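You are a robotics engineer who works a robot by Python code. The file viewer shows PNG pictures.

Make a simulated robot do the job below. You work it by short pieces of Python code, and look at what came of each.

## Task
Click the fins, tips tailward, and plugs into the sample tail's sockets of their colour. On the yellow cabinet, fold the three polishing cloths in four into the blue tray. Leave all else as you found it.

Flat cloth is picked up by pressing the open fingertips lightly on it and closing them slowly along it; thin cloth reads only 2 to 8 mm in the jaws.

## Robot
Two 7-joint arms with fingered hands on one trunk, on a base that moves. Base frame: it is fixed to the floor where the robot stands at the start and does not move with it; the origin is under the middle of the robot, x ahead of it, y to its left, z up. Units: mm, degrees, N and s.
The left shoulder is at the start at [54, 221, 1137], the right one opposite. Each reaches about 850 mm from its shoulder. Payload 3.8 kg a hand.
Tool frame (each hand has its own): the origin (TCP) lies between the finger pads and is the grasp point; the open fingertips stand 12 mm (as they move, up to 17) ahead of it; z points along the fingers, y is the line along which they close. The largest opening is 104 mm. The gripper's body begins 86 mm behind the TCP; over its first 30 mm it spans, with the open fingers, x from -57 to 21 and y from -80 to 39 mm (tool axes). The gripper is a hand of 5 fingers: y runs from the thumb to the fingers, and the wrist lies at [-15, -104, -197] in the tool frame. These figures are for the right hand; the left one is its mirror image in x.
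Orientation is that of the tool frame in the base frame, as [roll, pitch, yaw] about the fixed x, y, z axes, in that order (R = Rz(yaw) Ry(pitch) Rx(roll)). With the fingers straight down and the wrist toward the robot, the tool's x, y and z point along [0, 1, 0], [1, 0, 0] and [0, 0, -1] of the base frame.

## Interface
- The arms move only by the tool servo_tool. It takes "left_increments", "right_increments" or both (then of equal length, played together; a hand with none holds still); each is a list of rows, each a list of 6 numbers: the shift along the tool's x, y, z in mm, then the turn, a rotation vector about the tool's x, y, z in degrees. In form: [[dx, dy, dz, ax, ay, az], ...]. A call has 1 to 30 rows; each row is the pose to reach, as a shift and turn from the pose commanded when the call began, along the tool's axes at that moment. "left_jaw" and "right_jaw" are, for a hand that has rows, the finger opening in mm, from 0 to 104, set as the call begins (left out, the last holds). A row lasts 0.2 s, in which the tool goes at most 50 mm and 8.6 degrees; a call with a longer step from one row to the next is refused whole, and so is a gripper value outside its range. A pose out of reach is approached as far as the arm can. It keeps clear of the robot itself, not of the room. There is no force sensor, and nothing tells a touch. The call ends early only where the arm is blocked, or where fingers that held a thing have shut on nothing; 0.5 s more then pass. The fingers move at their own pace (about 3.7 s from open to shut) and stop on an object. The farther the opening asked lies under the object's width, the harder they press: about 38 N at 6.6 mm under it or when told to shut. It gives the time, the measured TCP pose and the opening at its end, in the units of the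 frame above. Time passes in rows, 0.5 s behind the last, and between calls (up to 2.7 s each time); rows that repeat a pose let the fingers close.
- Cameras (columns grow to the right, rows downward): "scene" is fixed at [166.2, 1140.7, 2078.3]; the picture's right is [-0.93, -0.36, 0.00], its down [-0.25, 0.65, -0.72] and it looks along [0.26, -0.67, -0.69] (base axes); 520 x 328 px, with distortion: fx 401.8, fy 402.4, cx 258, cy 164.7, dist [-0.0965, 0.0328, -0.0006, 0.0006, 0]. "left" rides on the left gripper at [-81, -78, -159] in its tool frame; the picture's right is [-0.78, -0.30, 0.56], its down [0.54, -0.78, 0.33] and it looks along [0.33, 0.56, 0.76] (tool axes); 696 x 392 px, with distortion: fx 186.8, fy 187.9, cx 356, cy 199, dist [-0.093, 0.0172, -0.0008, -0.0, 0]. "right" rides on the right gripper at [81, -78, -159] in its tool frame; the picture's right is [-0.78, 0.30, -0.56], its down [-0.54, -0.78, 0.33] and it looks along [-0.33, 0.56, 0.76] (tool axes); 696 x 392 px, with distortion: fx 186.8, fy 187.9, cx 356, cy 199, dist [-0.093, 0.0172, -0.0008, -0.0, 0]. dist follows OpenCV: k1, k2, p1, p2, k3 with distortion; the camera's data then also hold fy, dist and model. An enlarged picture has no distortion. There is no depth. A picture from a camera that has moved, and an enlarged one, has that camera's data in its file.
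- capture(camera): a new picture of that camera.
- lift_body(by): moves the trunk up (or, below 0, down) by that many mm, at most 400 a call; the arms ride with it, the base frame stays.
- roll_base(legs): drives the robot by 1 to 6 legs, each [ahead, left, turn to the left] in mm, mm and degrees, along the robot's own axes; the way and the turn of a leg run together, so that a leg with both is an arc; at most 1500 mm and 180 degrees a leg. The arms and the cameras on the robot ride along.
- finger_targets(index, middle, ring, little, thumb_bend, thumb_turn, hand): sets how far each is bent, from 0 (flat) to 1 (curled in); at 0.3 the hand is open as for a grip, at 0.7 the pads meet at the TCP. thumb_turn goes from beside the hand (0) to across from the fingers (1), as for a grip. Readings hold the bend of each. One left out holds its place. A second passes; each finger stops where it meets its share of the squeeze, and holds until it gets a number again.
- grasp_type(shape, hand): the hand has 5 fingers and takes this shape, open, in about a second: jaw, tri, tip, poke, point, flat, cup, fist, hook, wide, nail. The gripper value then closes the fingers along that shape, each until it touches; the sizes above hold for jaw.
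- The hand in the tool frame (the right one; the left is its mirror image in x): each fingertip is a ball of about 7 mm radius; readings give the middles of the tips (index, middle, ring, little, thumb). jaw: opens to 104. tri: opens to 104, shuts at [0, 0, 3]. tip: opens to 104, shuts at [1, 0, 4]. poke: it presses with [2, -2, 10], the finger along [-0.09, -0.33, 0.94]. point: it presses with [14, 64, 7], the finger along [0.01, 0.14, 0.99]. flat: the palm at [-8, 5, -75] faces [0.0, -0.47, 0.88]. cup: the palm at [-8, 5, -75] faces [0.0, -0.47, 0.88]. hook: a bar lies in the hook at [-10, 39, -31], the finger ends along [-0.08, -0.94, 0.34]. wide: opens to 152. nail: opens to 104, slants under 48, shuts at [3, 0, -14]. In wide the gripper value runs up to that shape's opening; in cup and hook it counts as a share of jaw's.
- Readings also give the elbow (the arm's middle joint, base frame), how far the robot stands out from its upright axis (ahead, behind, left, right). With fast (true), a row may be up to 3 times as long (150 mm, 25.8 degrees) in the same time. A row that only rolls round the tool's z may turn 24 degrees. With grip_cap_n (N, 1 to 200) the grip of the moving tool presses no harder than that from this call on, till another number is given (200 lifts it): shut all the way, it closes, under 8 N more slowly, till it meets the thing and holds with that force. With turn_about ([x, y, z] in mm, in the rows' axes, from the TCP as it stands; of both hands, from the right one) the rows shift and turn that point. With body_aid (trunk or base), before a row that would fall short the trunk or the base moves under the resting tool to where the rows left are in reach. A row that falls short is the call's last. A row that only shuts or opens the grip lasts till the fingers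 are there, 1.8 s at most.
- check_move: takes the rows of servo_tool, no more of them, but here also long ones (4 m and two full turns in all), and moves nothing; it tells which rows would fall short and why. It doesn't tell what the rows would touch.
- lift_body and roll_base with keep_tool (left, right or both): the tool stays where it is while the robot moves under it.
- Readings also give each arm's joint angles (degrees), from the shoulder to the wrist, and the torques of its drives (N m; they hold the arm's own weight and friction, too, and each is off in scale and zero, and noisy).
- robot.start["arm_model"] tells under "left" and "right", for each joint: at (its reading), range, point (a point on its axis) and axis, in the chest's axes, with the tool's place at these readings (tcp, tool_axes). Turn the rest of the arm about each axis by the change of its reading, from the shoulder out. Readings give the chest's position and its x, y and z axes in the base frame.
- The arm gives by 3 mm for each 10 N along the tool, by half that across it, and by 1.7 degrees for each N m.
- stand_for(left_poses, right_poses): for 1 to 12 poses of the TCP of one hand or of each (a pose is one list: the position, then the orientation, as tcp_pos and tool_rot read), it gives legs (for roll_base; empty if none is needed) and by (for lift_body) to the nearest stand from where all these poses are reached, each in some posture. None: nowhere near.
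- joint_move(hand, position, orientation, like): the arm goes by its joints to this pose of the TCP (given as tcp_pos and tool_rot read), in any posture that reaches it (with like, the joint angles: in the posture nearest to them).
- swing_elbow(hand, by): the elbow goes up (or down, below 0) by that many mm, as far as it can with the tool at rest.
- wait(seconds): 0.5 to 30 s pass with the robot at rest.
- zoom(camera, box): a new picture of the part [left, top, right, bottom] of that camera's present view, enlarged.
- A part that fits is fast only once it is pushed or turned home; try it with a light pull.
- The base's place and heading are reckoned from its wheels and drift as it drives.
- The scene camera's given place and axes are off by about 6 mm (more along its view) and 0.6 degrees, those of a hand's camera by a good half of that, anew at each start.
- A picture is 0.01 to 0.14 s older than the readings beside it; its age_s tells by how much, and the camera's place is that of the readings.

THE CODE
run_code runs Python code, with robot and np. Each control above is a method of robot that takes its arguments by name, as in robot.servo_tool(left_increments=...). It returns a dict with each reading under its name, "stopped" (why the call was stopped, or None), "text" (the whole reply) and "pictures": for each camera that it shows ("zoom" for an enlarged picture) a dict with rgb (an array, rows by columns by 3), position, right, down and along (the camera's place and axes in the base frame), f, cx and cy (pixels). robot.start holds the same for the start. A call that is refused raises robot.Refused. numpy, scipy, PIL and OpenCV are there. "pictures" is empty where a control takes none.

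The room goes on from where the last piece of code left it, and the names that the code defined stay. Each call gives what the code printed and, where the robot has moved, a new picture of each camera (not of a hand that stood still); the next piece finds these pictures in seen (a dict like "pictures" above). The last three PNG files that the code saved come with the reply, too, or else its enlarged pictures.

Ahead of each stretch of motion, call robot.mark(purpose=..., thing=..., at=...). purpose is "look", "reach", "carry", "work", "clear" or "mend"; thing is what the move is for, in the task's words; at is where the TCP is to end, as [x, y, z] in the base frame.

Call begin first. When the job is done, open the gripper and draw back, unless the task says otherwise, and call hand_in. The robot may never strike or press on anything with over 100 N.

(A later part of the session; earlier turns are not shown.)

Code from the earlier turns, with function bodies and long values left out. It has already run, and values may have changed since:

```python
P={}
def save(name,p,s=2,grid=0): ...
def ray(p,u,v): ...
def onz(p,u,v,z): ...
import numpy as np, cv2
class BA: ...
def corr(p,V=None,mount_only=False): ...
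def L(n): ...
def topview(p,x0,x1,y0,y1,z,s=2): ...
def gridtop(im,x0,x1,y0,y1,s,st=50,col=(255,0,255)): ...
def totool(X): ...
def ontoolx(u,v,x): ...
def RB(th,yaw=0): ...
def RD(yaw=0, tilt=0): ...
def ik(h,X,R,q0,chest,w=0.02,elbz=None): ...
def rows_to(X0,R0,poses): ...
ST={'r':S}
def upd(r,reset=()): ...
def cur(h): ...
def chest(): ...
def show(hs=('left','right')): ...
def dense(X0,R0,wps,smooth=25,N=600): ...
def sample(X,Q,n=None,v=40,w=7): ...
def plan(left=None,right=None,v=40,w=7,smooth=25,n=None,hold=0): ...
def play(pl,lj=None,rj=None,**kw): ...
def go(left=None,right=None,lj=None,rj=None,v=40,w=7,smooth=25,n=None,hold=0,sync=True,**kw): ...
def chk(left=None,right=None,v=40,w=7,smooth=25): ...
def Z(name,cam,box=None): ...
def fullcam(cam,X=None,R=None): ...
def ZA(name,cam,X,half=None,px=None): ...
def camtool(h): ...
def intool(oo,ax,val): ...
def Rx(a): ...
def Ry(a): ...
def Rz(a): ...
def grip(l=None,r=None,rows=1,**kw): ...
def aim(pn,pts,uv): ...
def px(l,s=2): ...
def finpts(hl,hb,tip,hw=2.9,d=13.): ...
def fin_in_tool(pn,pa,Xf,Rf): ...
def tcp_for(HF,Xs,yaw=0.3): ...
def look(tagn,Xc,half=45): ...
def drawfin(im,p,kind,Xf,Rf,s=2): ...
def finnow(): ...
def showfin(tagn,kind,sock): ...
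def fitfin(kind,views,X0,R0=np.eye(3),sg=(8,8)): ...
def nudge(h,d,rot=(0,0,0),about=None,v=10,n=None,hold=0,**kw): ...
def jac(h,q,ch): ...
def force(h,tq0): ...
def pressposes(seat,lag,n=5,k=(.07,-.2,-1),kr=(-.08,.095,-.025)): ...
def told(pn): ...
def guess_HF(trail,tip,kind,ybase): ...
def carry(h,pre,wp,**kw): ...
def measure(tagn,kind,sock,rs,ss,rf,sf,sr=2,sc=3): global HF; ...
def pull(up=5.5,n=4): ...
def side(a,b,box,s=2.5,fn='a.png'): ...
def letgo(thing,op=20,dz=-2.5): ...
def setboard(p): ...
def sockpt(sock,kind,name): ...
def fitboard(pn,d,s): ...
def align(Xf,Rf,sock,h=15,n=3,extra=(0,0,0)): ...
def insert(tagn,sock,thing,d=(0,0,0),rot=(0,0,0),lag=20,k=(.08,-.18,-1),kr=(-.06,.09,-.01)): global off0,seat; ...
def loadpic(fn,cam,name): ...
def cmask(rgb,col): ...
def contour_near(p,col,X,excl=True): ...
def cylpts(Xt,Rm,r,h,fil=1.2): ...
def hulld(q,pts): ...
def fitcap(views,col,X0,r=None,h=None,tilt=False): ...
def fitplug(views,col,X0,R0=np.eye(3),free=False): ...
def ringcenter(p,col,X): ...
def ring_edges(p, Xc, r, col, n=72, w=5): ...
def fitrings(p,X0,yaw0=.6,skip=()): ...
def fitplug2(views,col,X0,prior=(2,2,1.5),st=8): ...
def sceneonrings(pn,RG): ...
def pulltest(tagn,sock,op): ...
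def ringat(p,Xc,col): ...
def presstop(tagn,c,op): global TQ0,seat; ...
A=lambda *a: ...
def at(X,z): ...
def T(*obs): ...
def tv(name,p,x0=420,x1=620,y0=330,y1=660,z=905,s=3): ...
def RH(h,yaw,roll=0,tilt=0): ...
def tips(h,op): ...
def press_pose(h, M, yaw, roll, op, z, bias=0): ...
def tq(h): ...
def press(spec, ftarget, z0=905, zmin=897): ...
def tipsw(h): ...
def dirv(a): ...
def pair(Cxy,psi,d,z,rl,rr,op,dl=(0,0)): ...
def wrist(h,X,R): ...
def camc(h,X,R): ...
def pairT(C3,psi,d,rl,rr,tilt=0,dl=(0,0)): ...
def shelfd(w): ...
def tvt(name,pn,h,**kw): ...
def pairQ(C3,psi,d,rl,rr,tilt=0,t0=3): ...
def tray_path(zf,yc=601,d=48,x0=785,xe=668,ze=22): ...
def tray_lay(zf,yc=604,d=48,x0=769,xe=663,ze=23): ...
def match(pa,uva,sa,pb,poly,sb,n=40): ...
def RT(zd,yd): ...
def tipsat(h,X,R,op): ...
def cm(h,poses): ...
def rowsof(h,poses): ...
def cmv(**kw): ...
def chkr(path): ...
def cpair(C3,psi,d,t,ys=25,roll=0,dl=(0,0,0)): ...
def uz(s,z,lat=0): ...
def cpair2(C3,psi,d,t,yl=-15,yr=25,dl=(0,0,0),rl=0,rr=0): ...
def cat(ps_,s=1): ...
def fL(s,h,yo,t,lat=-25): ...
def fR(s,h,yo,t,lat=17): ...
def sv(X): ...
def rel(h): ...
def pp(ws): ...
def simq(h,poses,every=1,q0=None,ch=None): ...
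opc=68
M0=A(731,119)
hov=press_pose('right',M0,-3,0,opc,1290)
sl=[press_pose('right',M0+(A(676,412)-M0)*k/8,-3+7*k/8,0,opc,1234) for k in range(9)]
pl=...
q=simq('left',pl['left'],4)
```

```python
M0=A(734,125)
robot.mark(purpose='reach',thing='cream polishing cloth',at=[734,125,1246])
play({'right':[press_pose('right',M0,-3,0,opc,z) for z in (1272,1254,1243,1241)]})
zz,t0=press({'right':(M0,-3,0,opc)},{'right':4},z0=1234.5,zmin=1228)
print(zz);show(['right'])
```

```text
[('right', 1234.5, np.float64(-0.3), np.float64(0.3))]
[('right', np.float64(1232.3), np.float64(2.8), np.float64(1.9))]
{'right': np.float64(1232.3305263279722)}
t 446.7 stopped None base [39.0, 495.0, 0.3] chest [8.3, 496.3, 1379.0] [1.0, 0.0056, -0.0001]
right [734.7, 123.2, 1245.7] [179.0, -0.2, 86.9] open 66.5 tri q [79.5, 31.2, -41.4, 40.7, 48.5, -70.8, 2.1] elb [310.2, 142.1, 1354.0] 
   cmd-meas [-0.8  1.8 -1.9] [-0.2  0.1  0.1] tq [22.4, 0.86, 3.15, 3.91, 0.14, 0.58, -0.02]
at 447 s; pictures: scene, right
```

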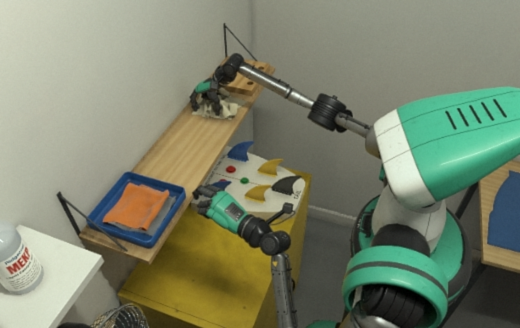

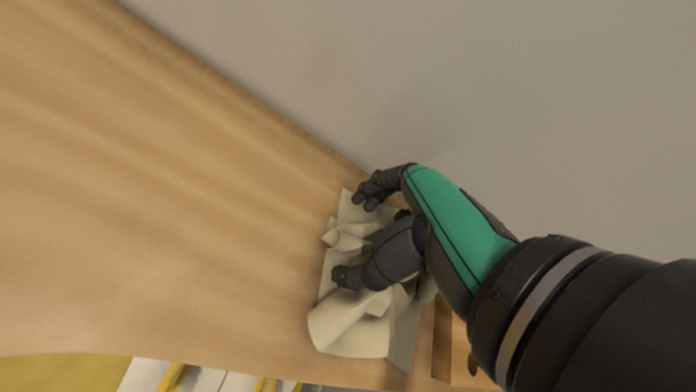

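```python
zs=zz['right']
robot.mark(purpose='carry',thing='cream polishing cloth',at=[722,300,1245])
M1=A(722,300)
play({'right':[press_pose('right',M0+(M1-M0)*k,-3+2*k,0,opc,zs) for k in (0.04,0.12,0.23,0.35,0.47,0.59,0.71,0.83,0.94,1)]})
show(['right'])
ZA('p2s','scene',(700,235,1245),115);save('a',P['p2s'],2)
ZA('p2l','left',(690,240,1240),90);save('b',P['p2l'],2)
Z('p2r','right');tvt('c.png','p2r','right',box=(580,830,100,370,4),z=1235)
```

```text
t 449.2 stopped None base [39.0, 495.0, 0.3] chest [8.7, 496.2, 1379.5] [1.0, 0.0056, -0.0004]
right [723.2, 298.6, 1245.3] [179.2, -0.4, 88.9] open 37.7 tri q [75.5, 23.3, -47.0, 58.9, 42.0, -77.8, 23.9] elb [323.0, 181.0, 1329.9] 
   cmd-meas [-1.3  1.4 -1.5] [-0.4 -0.1  0.1] tq [23.61, 0.55, 4.78, 3.52, -0.05, 0.56, 0.07]
at 450 s; pictures: scene, right, a.png, b.png, c.png
```

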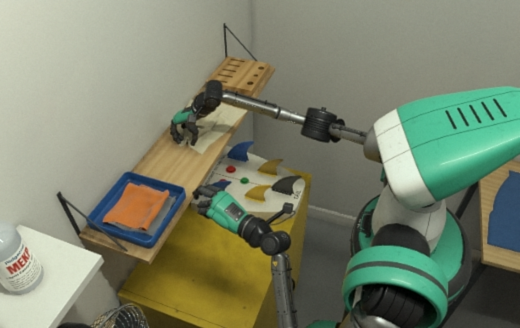

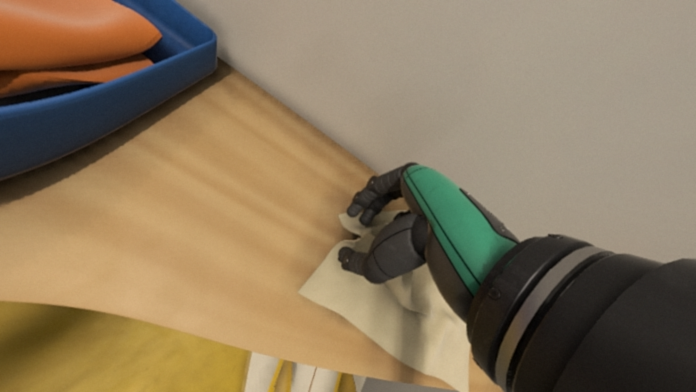

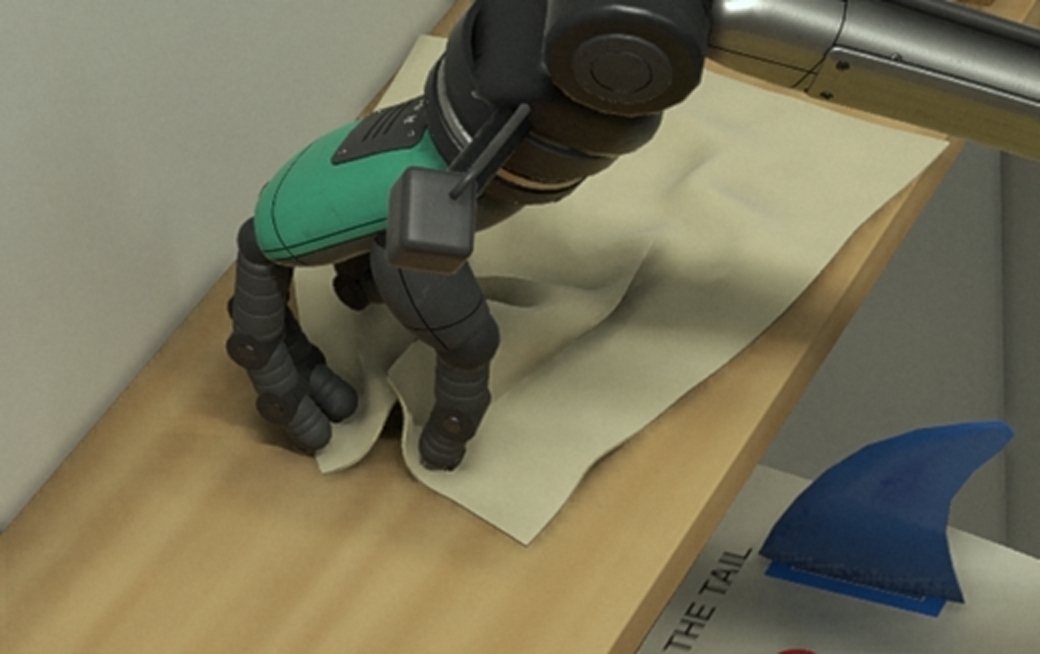

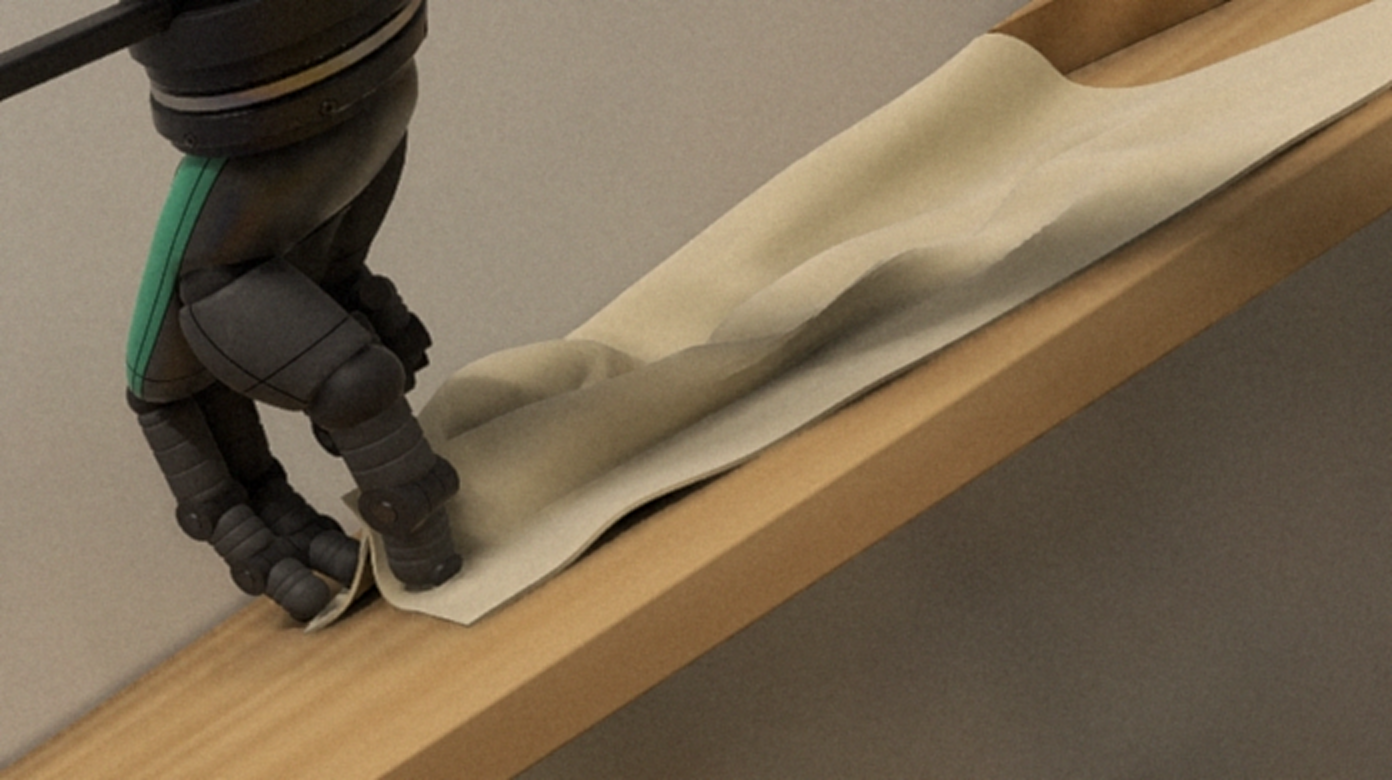

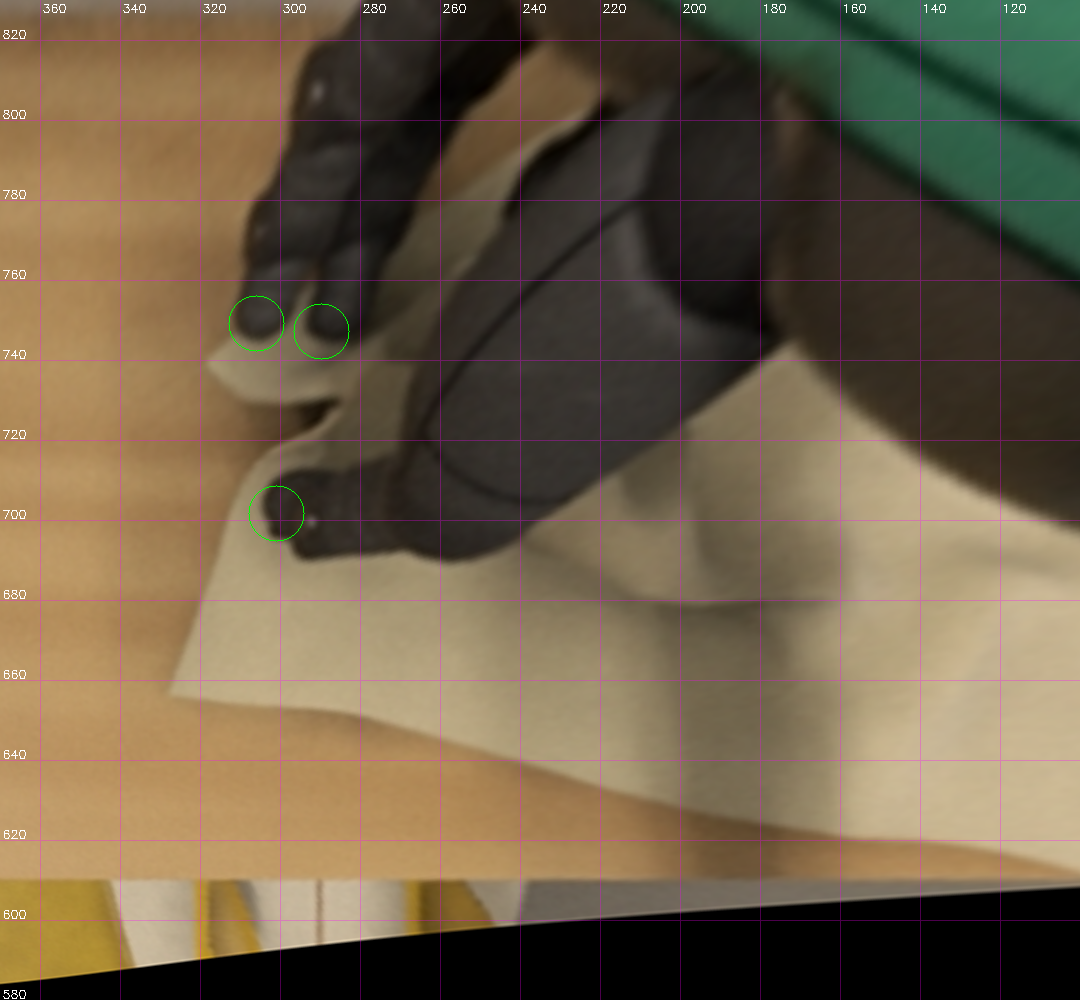

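```python
ps_=corr('p2s');print('A',onz(ps_,*px((948,143),2),1235),'B',onz(ps_,*px((528,544),2),1235),'D',onz(ps_,*px((421,34),2),1240))
M2=A(672,345)
robot.mark(purpose='carry',thing='cream polishing cloth',at=[645,400,1245])
play({'right':[press_pose('right',M1+(M2-M1)*k,-1+4*k,0,opc,zs+0.3) for k in (0.1,0.3,0.55,0.8,1)]})
show(['right'])
ZA('p3s','scene',(670,235,1245),150);save('a',P['p3s'],2)
ZA('p3l','left',(620,260,1235),110);save('b',P['p3l'],2)
Z('p3r','right');tvt('c.png','p3r','right',box=(540,790,60,420,3),z=1235)
```

```text
A [ 603.    66.3 1235. ] B [ 655.1  327.3 1235. ] D [ 823.4   74.7 1240. ]
t 451.0 stopped None base [39.0, 495.0, 0.3] chest [8.5, 496.2, 1378.9] [1.0, 0.0056, -0.0003]
right [673.1, 343.1, 1245.9] [179.0, 0.0, 92.8] open 32.6 tri q [71.0, 27.6, -48.4, 77.1, 43.2, -83.6, 31.0] elb [310.8, 161.0, 1310.1] 
   cmd-meas [-1.2  1.9 -1.8] [-0.   0.1  0.2] tq [21.98, 0.25, 6.29, 3.09, 0.07, 0.48, 0.0]
at 451 s; pictures: scene, right, a.png, b.png, c.png
```

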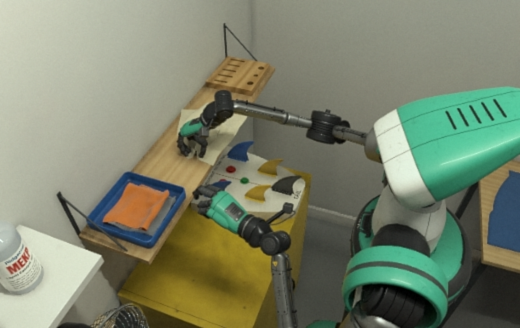

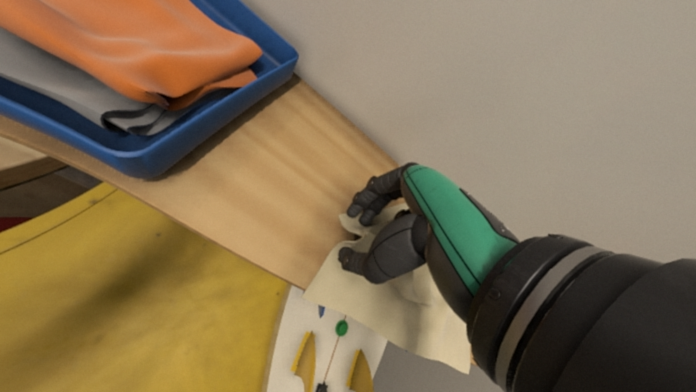

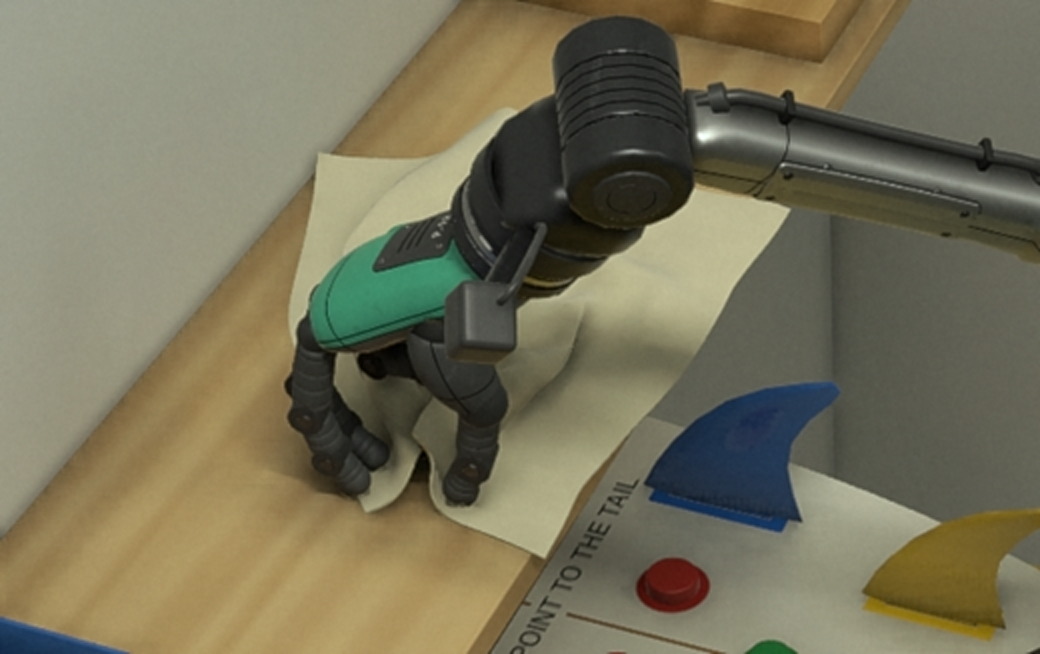

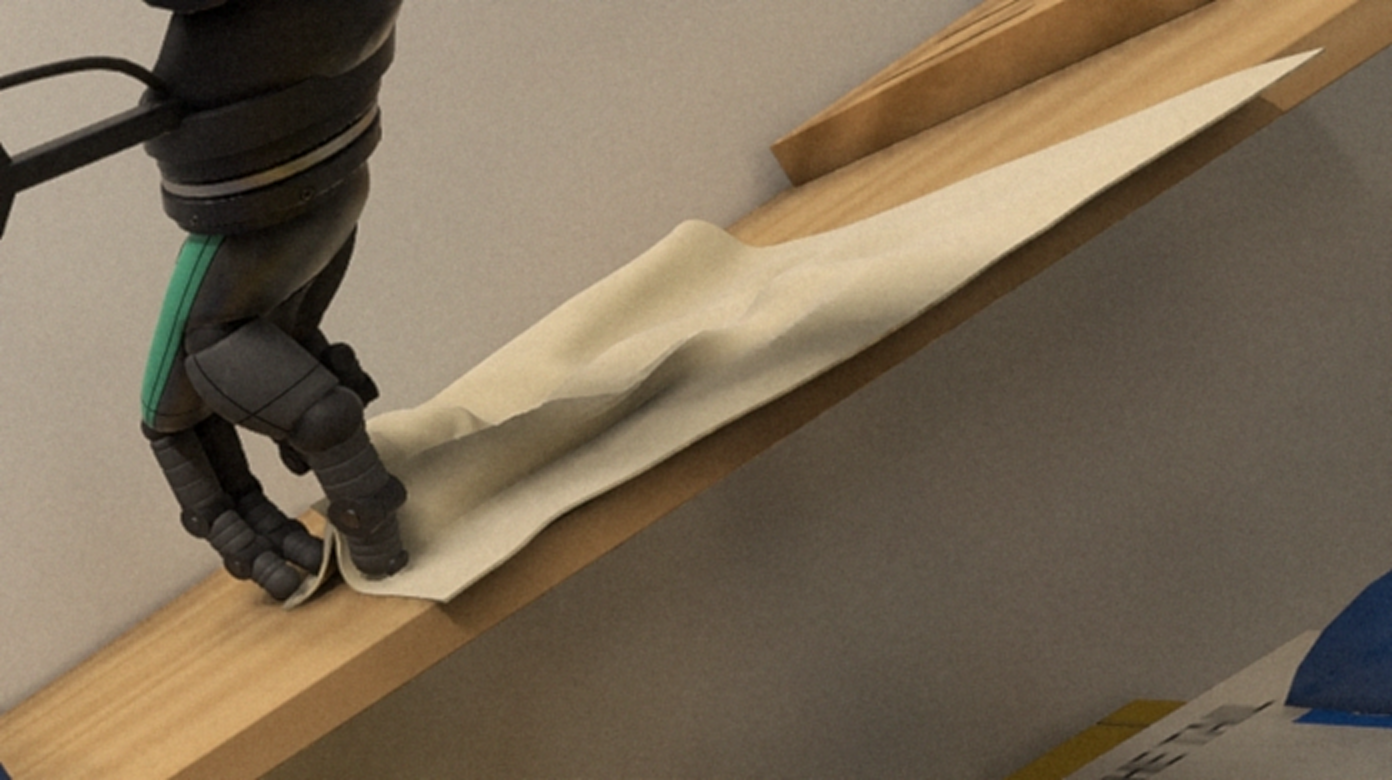

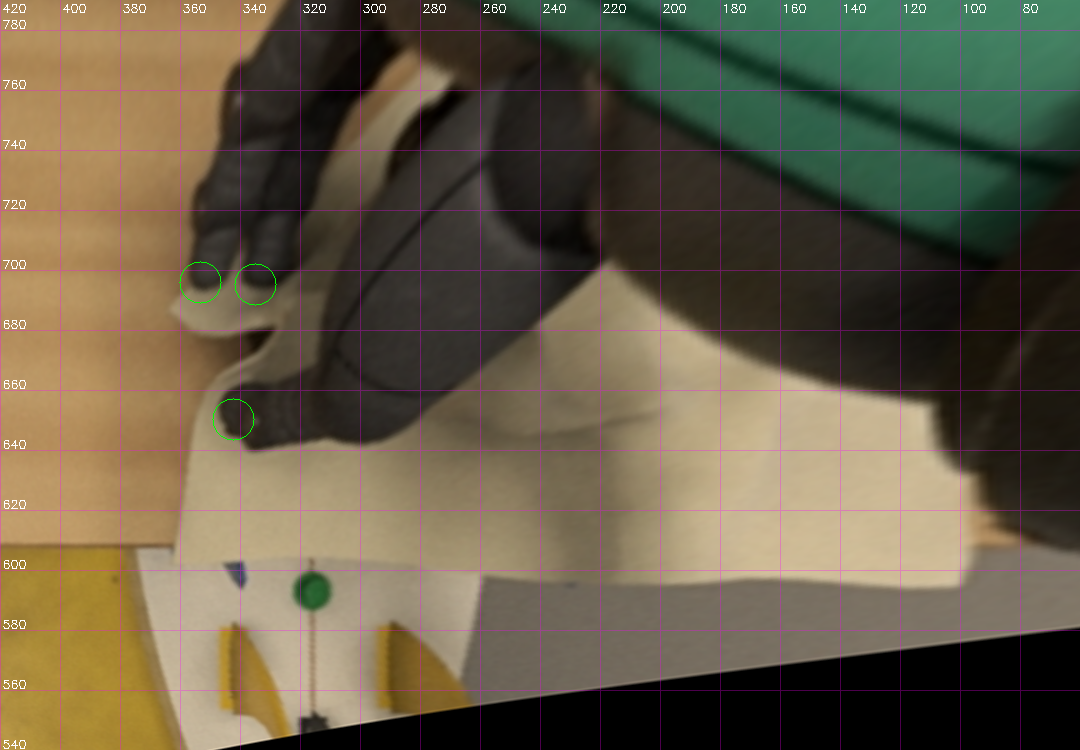

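```python
M3=A(650,422)
play({'right':[press_pose('right',M2+A((M3-M2)[0]*kx,(M3-M2)[1]*ky),3,0,opc,zs+0.3) for kx,ky in ((.2,.08),(.5,.25),(.75,.48),(.9,.7),(.97,.9),(1,1))]})
show(['right'])
ZA('p4s','scene',(640,310,1245),150);save('a',P['p4s'],2)
ZA('p4l','left',(600,350,1235),100);save('b',P['p4l'],2)
Z('p4r','right');tvt('c.png','p4r','right',box=(520,770,130,490,3),z=1235)
```

```text
t 453.3 stopped None base [39.0, 495.0, 0.3] chest [8.5, 496.1, 1378.9] [1.0, 0.0056, -0.0003]
right [652.0, 420.0, 1245.6] [179.1, -0.1, 92.8] open 32.6 tri q [71.4, 20.3, -51.2, 79.5, 39.0, -87.7, 39.0] elb [323.1, 196.9, 1306.9] 
   cmd-meas [-2.1  2.  -1.5] [-0.1 -0.   0.2] tq [22.18, -0.19, 6.07, 3.04, -0.25, 0.64, 0.0]
at 454 s; pictures: scene, right, a.png, b.png, c.png
```

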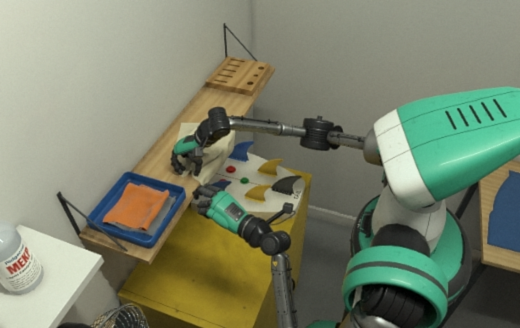

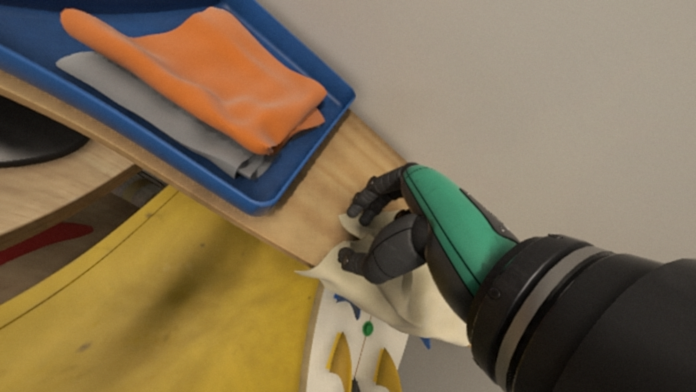

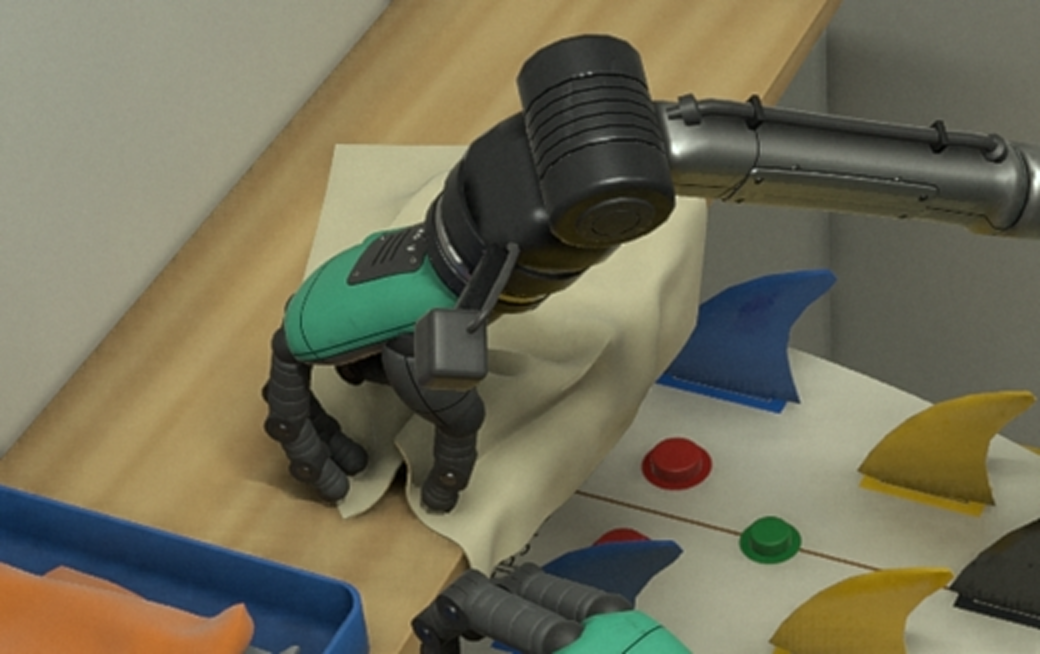

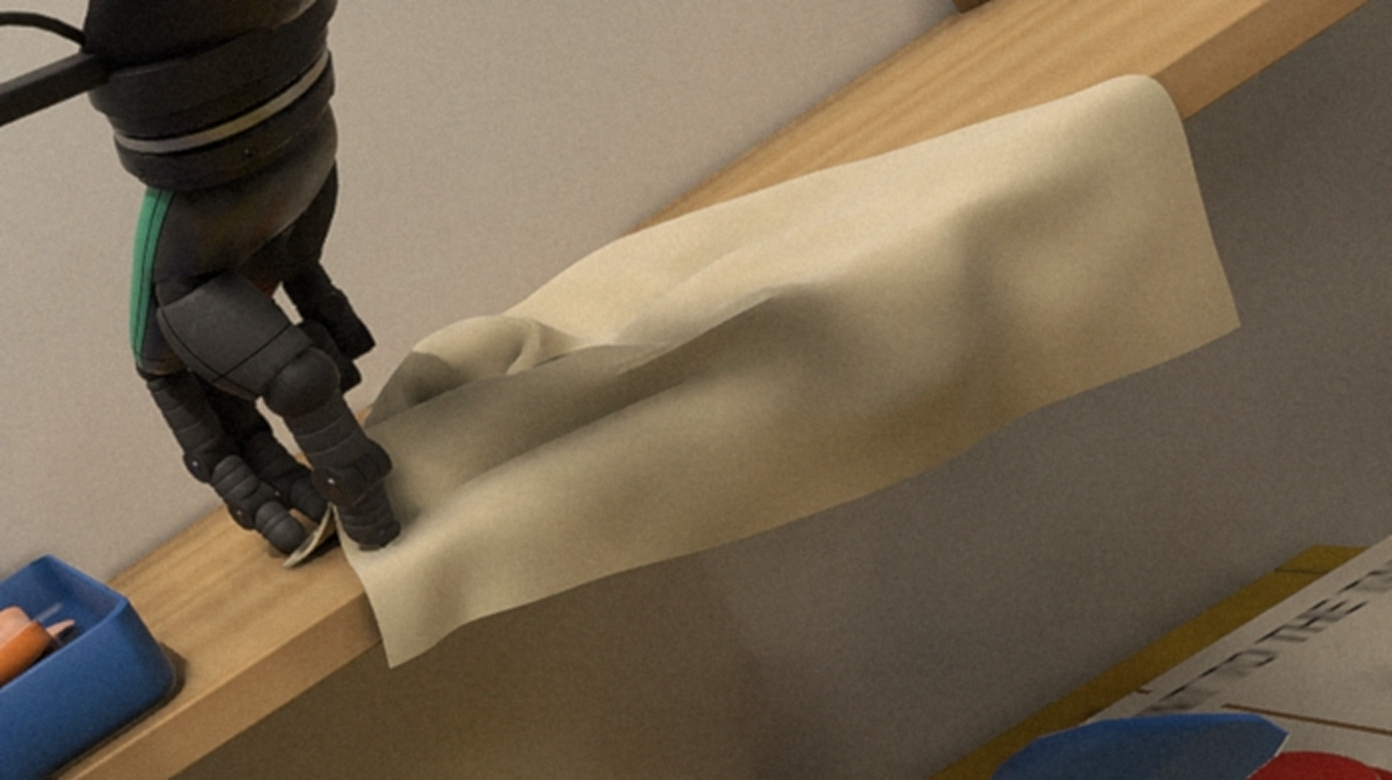

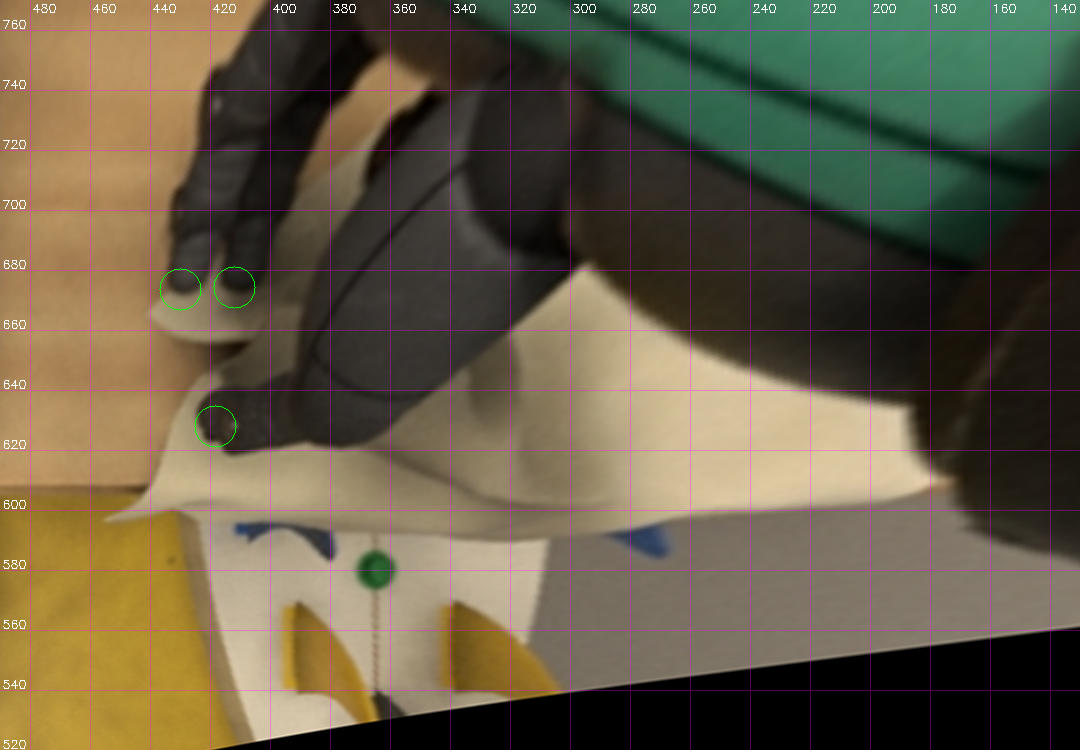

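```python
pl_,pr_,ps_=told('p4l'),told('p4r'),corr('p4s')
print('B',T((pl_,(391,667),2),(pr_,(294,271),1)))
print('A',T((pl_,(1240,325),2),(ps_,(697,322),2)))
print('A edge at shelf', onz(pl_,*px((1150,78),2),1236), 'D',onz(ps_,*px((335,145),2),1235))
for q in [(391,667),(600,578),(850,497),(1050,402),(1240,325)]:
    o,dd_=ray(pl_,*px(q,2));print(q,[(o+dd_*(x-o[0])/dd_[0]).round().tolist() for x in (600,605)])
tv('a.png',ps_,540,830,130,490,1236,3)
```

```text
B (array([ 601. ,  452. , 1210.1]), [3.1, 3.1])
A (array([ 611.4,  189.8, 1152.4]), [4.7, 4.7])
A edge at shelf [ 591.4  206.2 1236. ] D [ 794.2  206.  1235. ]
(391, 667) [[600.0, 455.0, 1210.0], [605.0, 454.0, 1208.0]]
(600, 578) [[600.0, 391.0, 1198.0], [605.0, 388.0, 1196.0]]
(850, 497) [[600.0, 320.0, 1178.0], [605.0, 317.0, 1175.0]]
(1050, 402) [[600.0, 262.0, 1170.0], [605.0, 257.0, 1167.0]]
(1240, 325) [[600.0, 210.0, 1159.0], [605.0, 204.0, 1156.0]]
at 454 s; pictures: a.png
```

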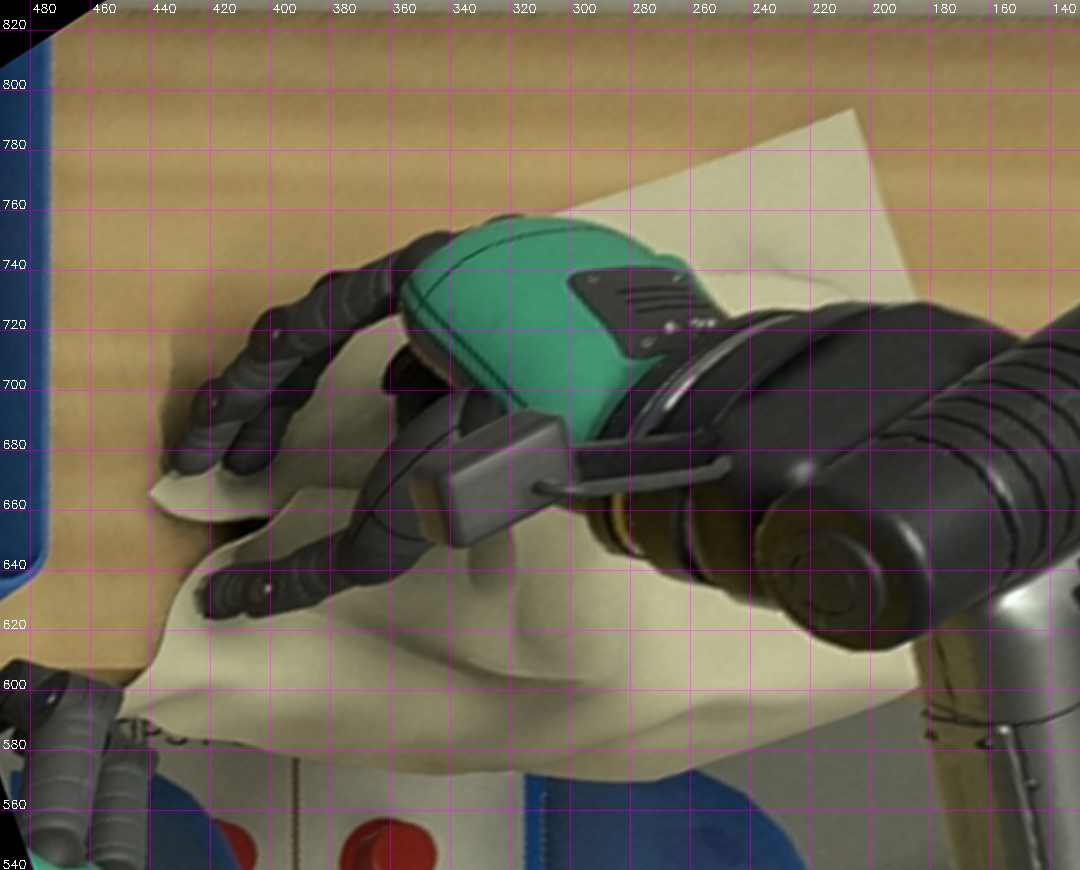

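```python
op2=36;M4=A(655,224)
robot.mark(purpose='reach',thing='cream polishing cloth',at=[655,224,1246])
pl=plan(right=[press_pose('right',M3,3,0,op2,1272),press_pose('right',A(653,330),0,0,op2,1284),press_pose('right',M4,-3,0,op2,1274),press_pose('right',M4,-3,0,op2,1244)],v=30,smooth=18)
print(len(pl['right']))
play(pl,rj=op2);show(['right'])
ZA('p5l','left',(610,320,1225),115);save('b',P['p5l'],2)
Z('p5r','right');tvt('c.png','p5r','right',box=(540,830,130,490,3),z=1235)
```

```text
10
t 456.0 stopped None base [39.0, 495.0, 0.3] chest [9.1, 496.3, 1379.5] [1.0, 0.0056, -0.0006]
right [656.9, 222.1, 1256.2] [178.5, -0.4, 86.9] open 36.7 tri q [66.8, 41.6, -41.9, 82.5, 47.7, -83.7, 27.4] elb [271.9, 97.1, 1308.8] 
   cmd-meas [-2.   1.9 -0.8] [-0.4  0.   0.1] tq [20.15, 2.52, 6.68, 3.44, -0.07, 0.74, 0.07]
at 456 s; pictures: scene, right, b.png, c.png
```

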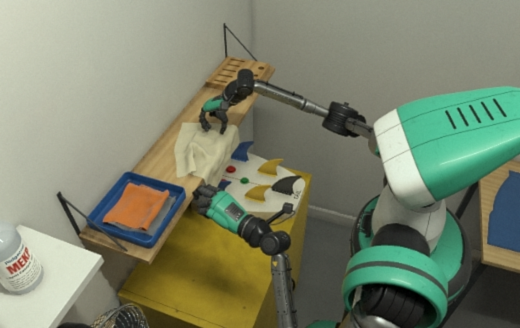

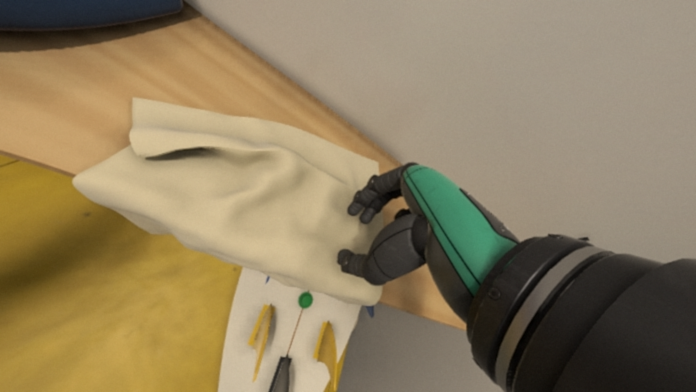

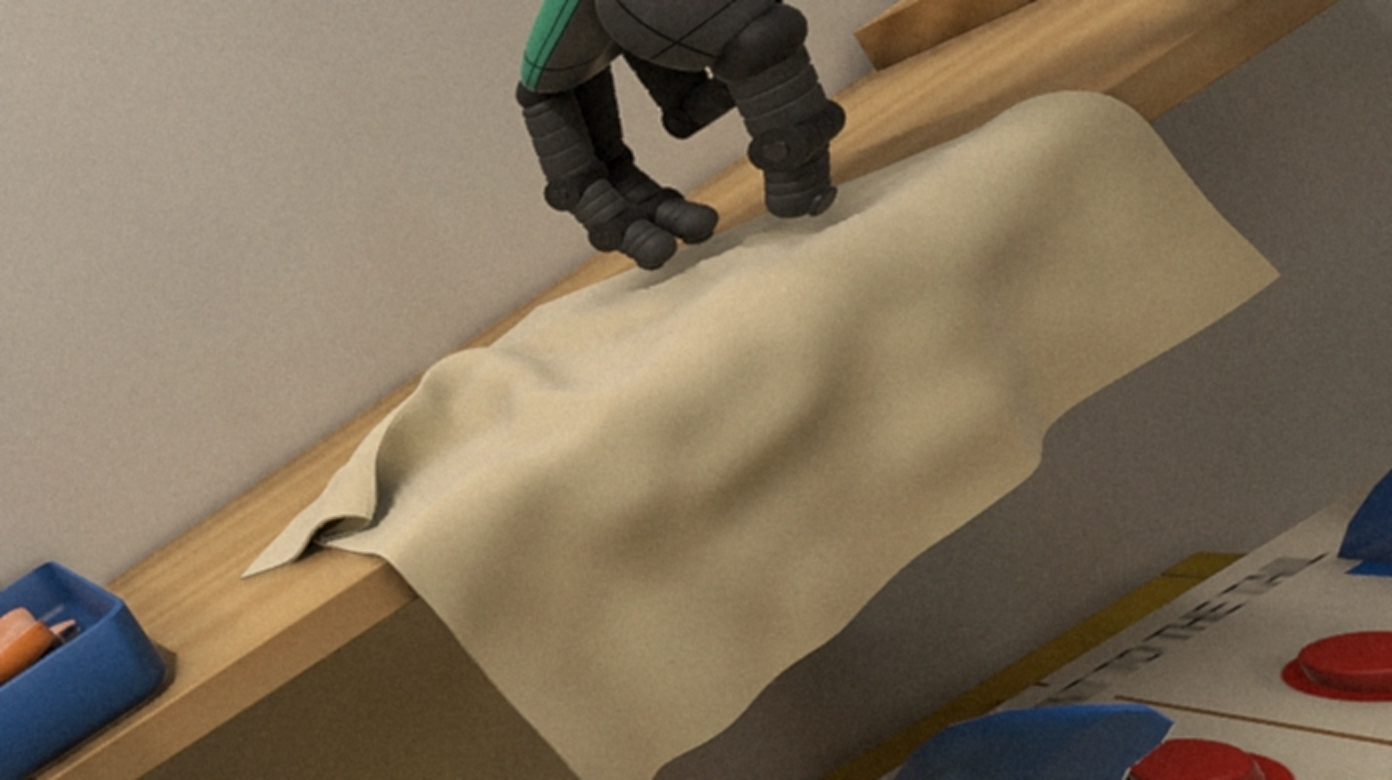

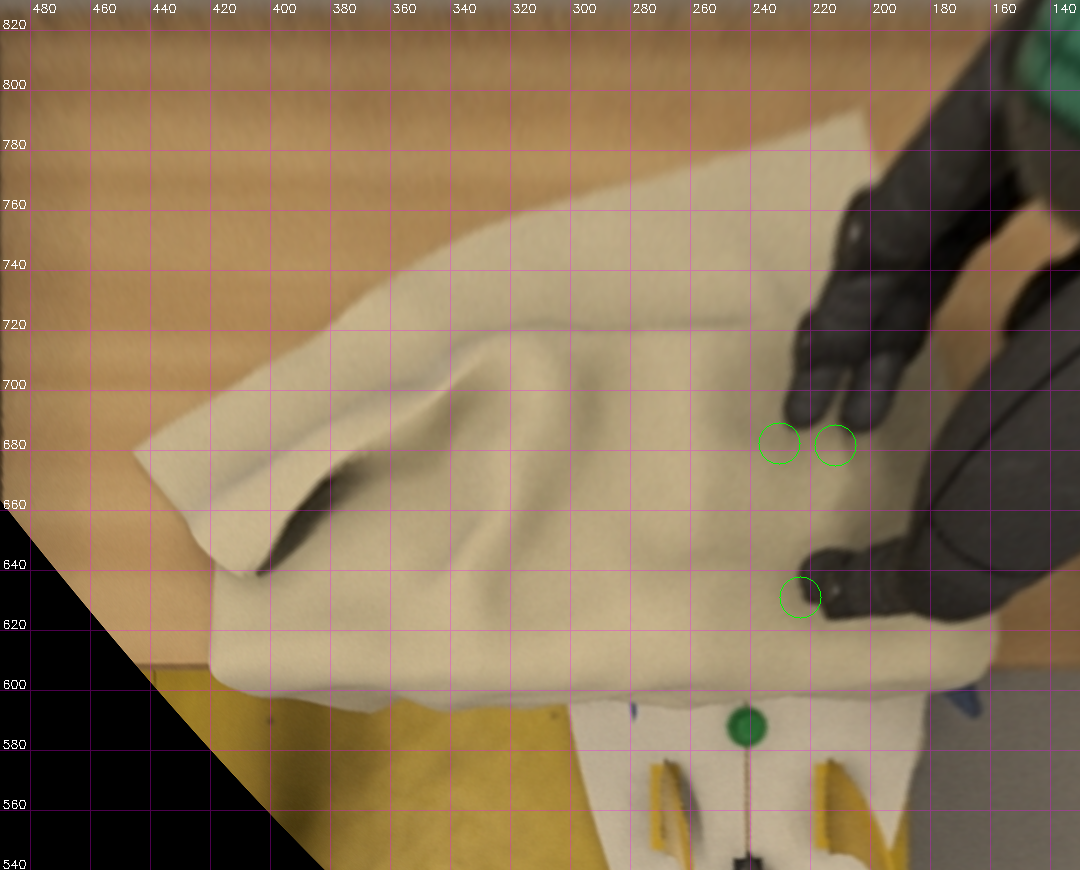

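```python
M4=A(648,302)
robot.mark(purpose='mend',thing='cream polishing cloth',at=[700,302,1246])
play({'right':[press_pose('right',A(653,245),-2,0,op2,1252),press_pose('right',A(650,275),-1,0,op2,1255),press_pose('right',A(648,298),0,0,op2,1250),press_pose('right',M4,0,0,op2,1242)]})
zz,t0=press({'right':(M4,0,0,op2)},{'right':3.5},z0=1233.3,zmin=1229);zs=zz['right']
ZA('p6l','left',(600,300,1190),125);save('a',P['p6l'],2)
M5=A(700,302)
play({'right':[press_pose('right',M4+(M5-M4)*k,-4*k,0,op2,zs) for k in (0.1,0.3,0.55,0.8,1)]})
show(['right'])
ZA('p7l','left',(600,300,1200),125);save('b',P['p7l'],2)
Z('p7r','right');tvt('c.png','p7r','right',box=(540,830,130,490,3),z=1235)
```

```text
[('right', 1233.3, np.float64(0.5), np.float64(0.9))]
[('right', np.float64(1231.9), np.float64(4.6), np.float64(2.4))]
t 461.5 stopped None base [39.0, 495.0, 0.3] chest [8.1, 496.3, 1379.3] [1.0, 0.0056, 0.0001]
right [700.5, 301.0, 1245.9] [178.6, -0.2, 86.2] open 36.6 tri q [72.3, 26.8, -46.6, 68.9, 40.1, -81.7, 30.4] elb [314.0, 163.9, 1315.9] 
   cmd-meas [-0.6  1.  -2.5] [-0.2 -0.1 -0.2] tq [19.74, 1.52, 4.7, 3.16, -0.29, 0.7, 0.05]
at 462 s; pictures: scene, right, a.png, b.png, c.png
```

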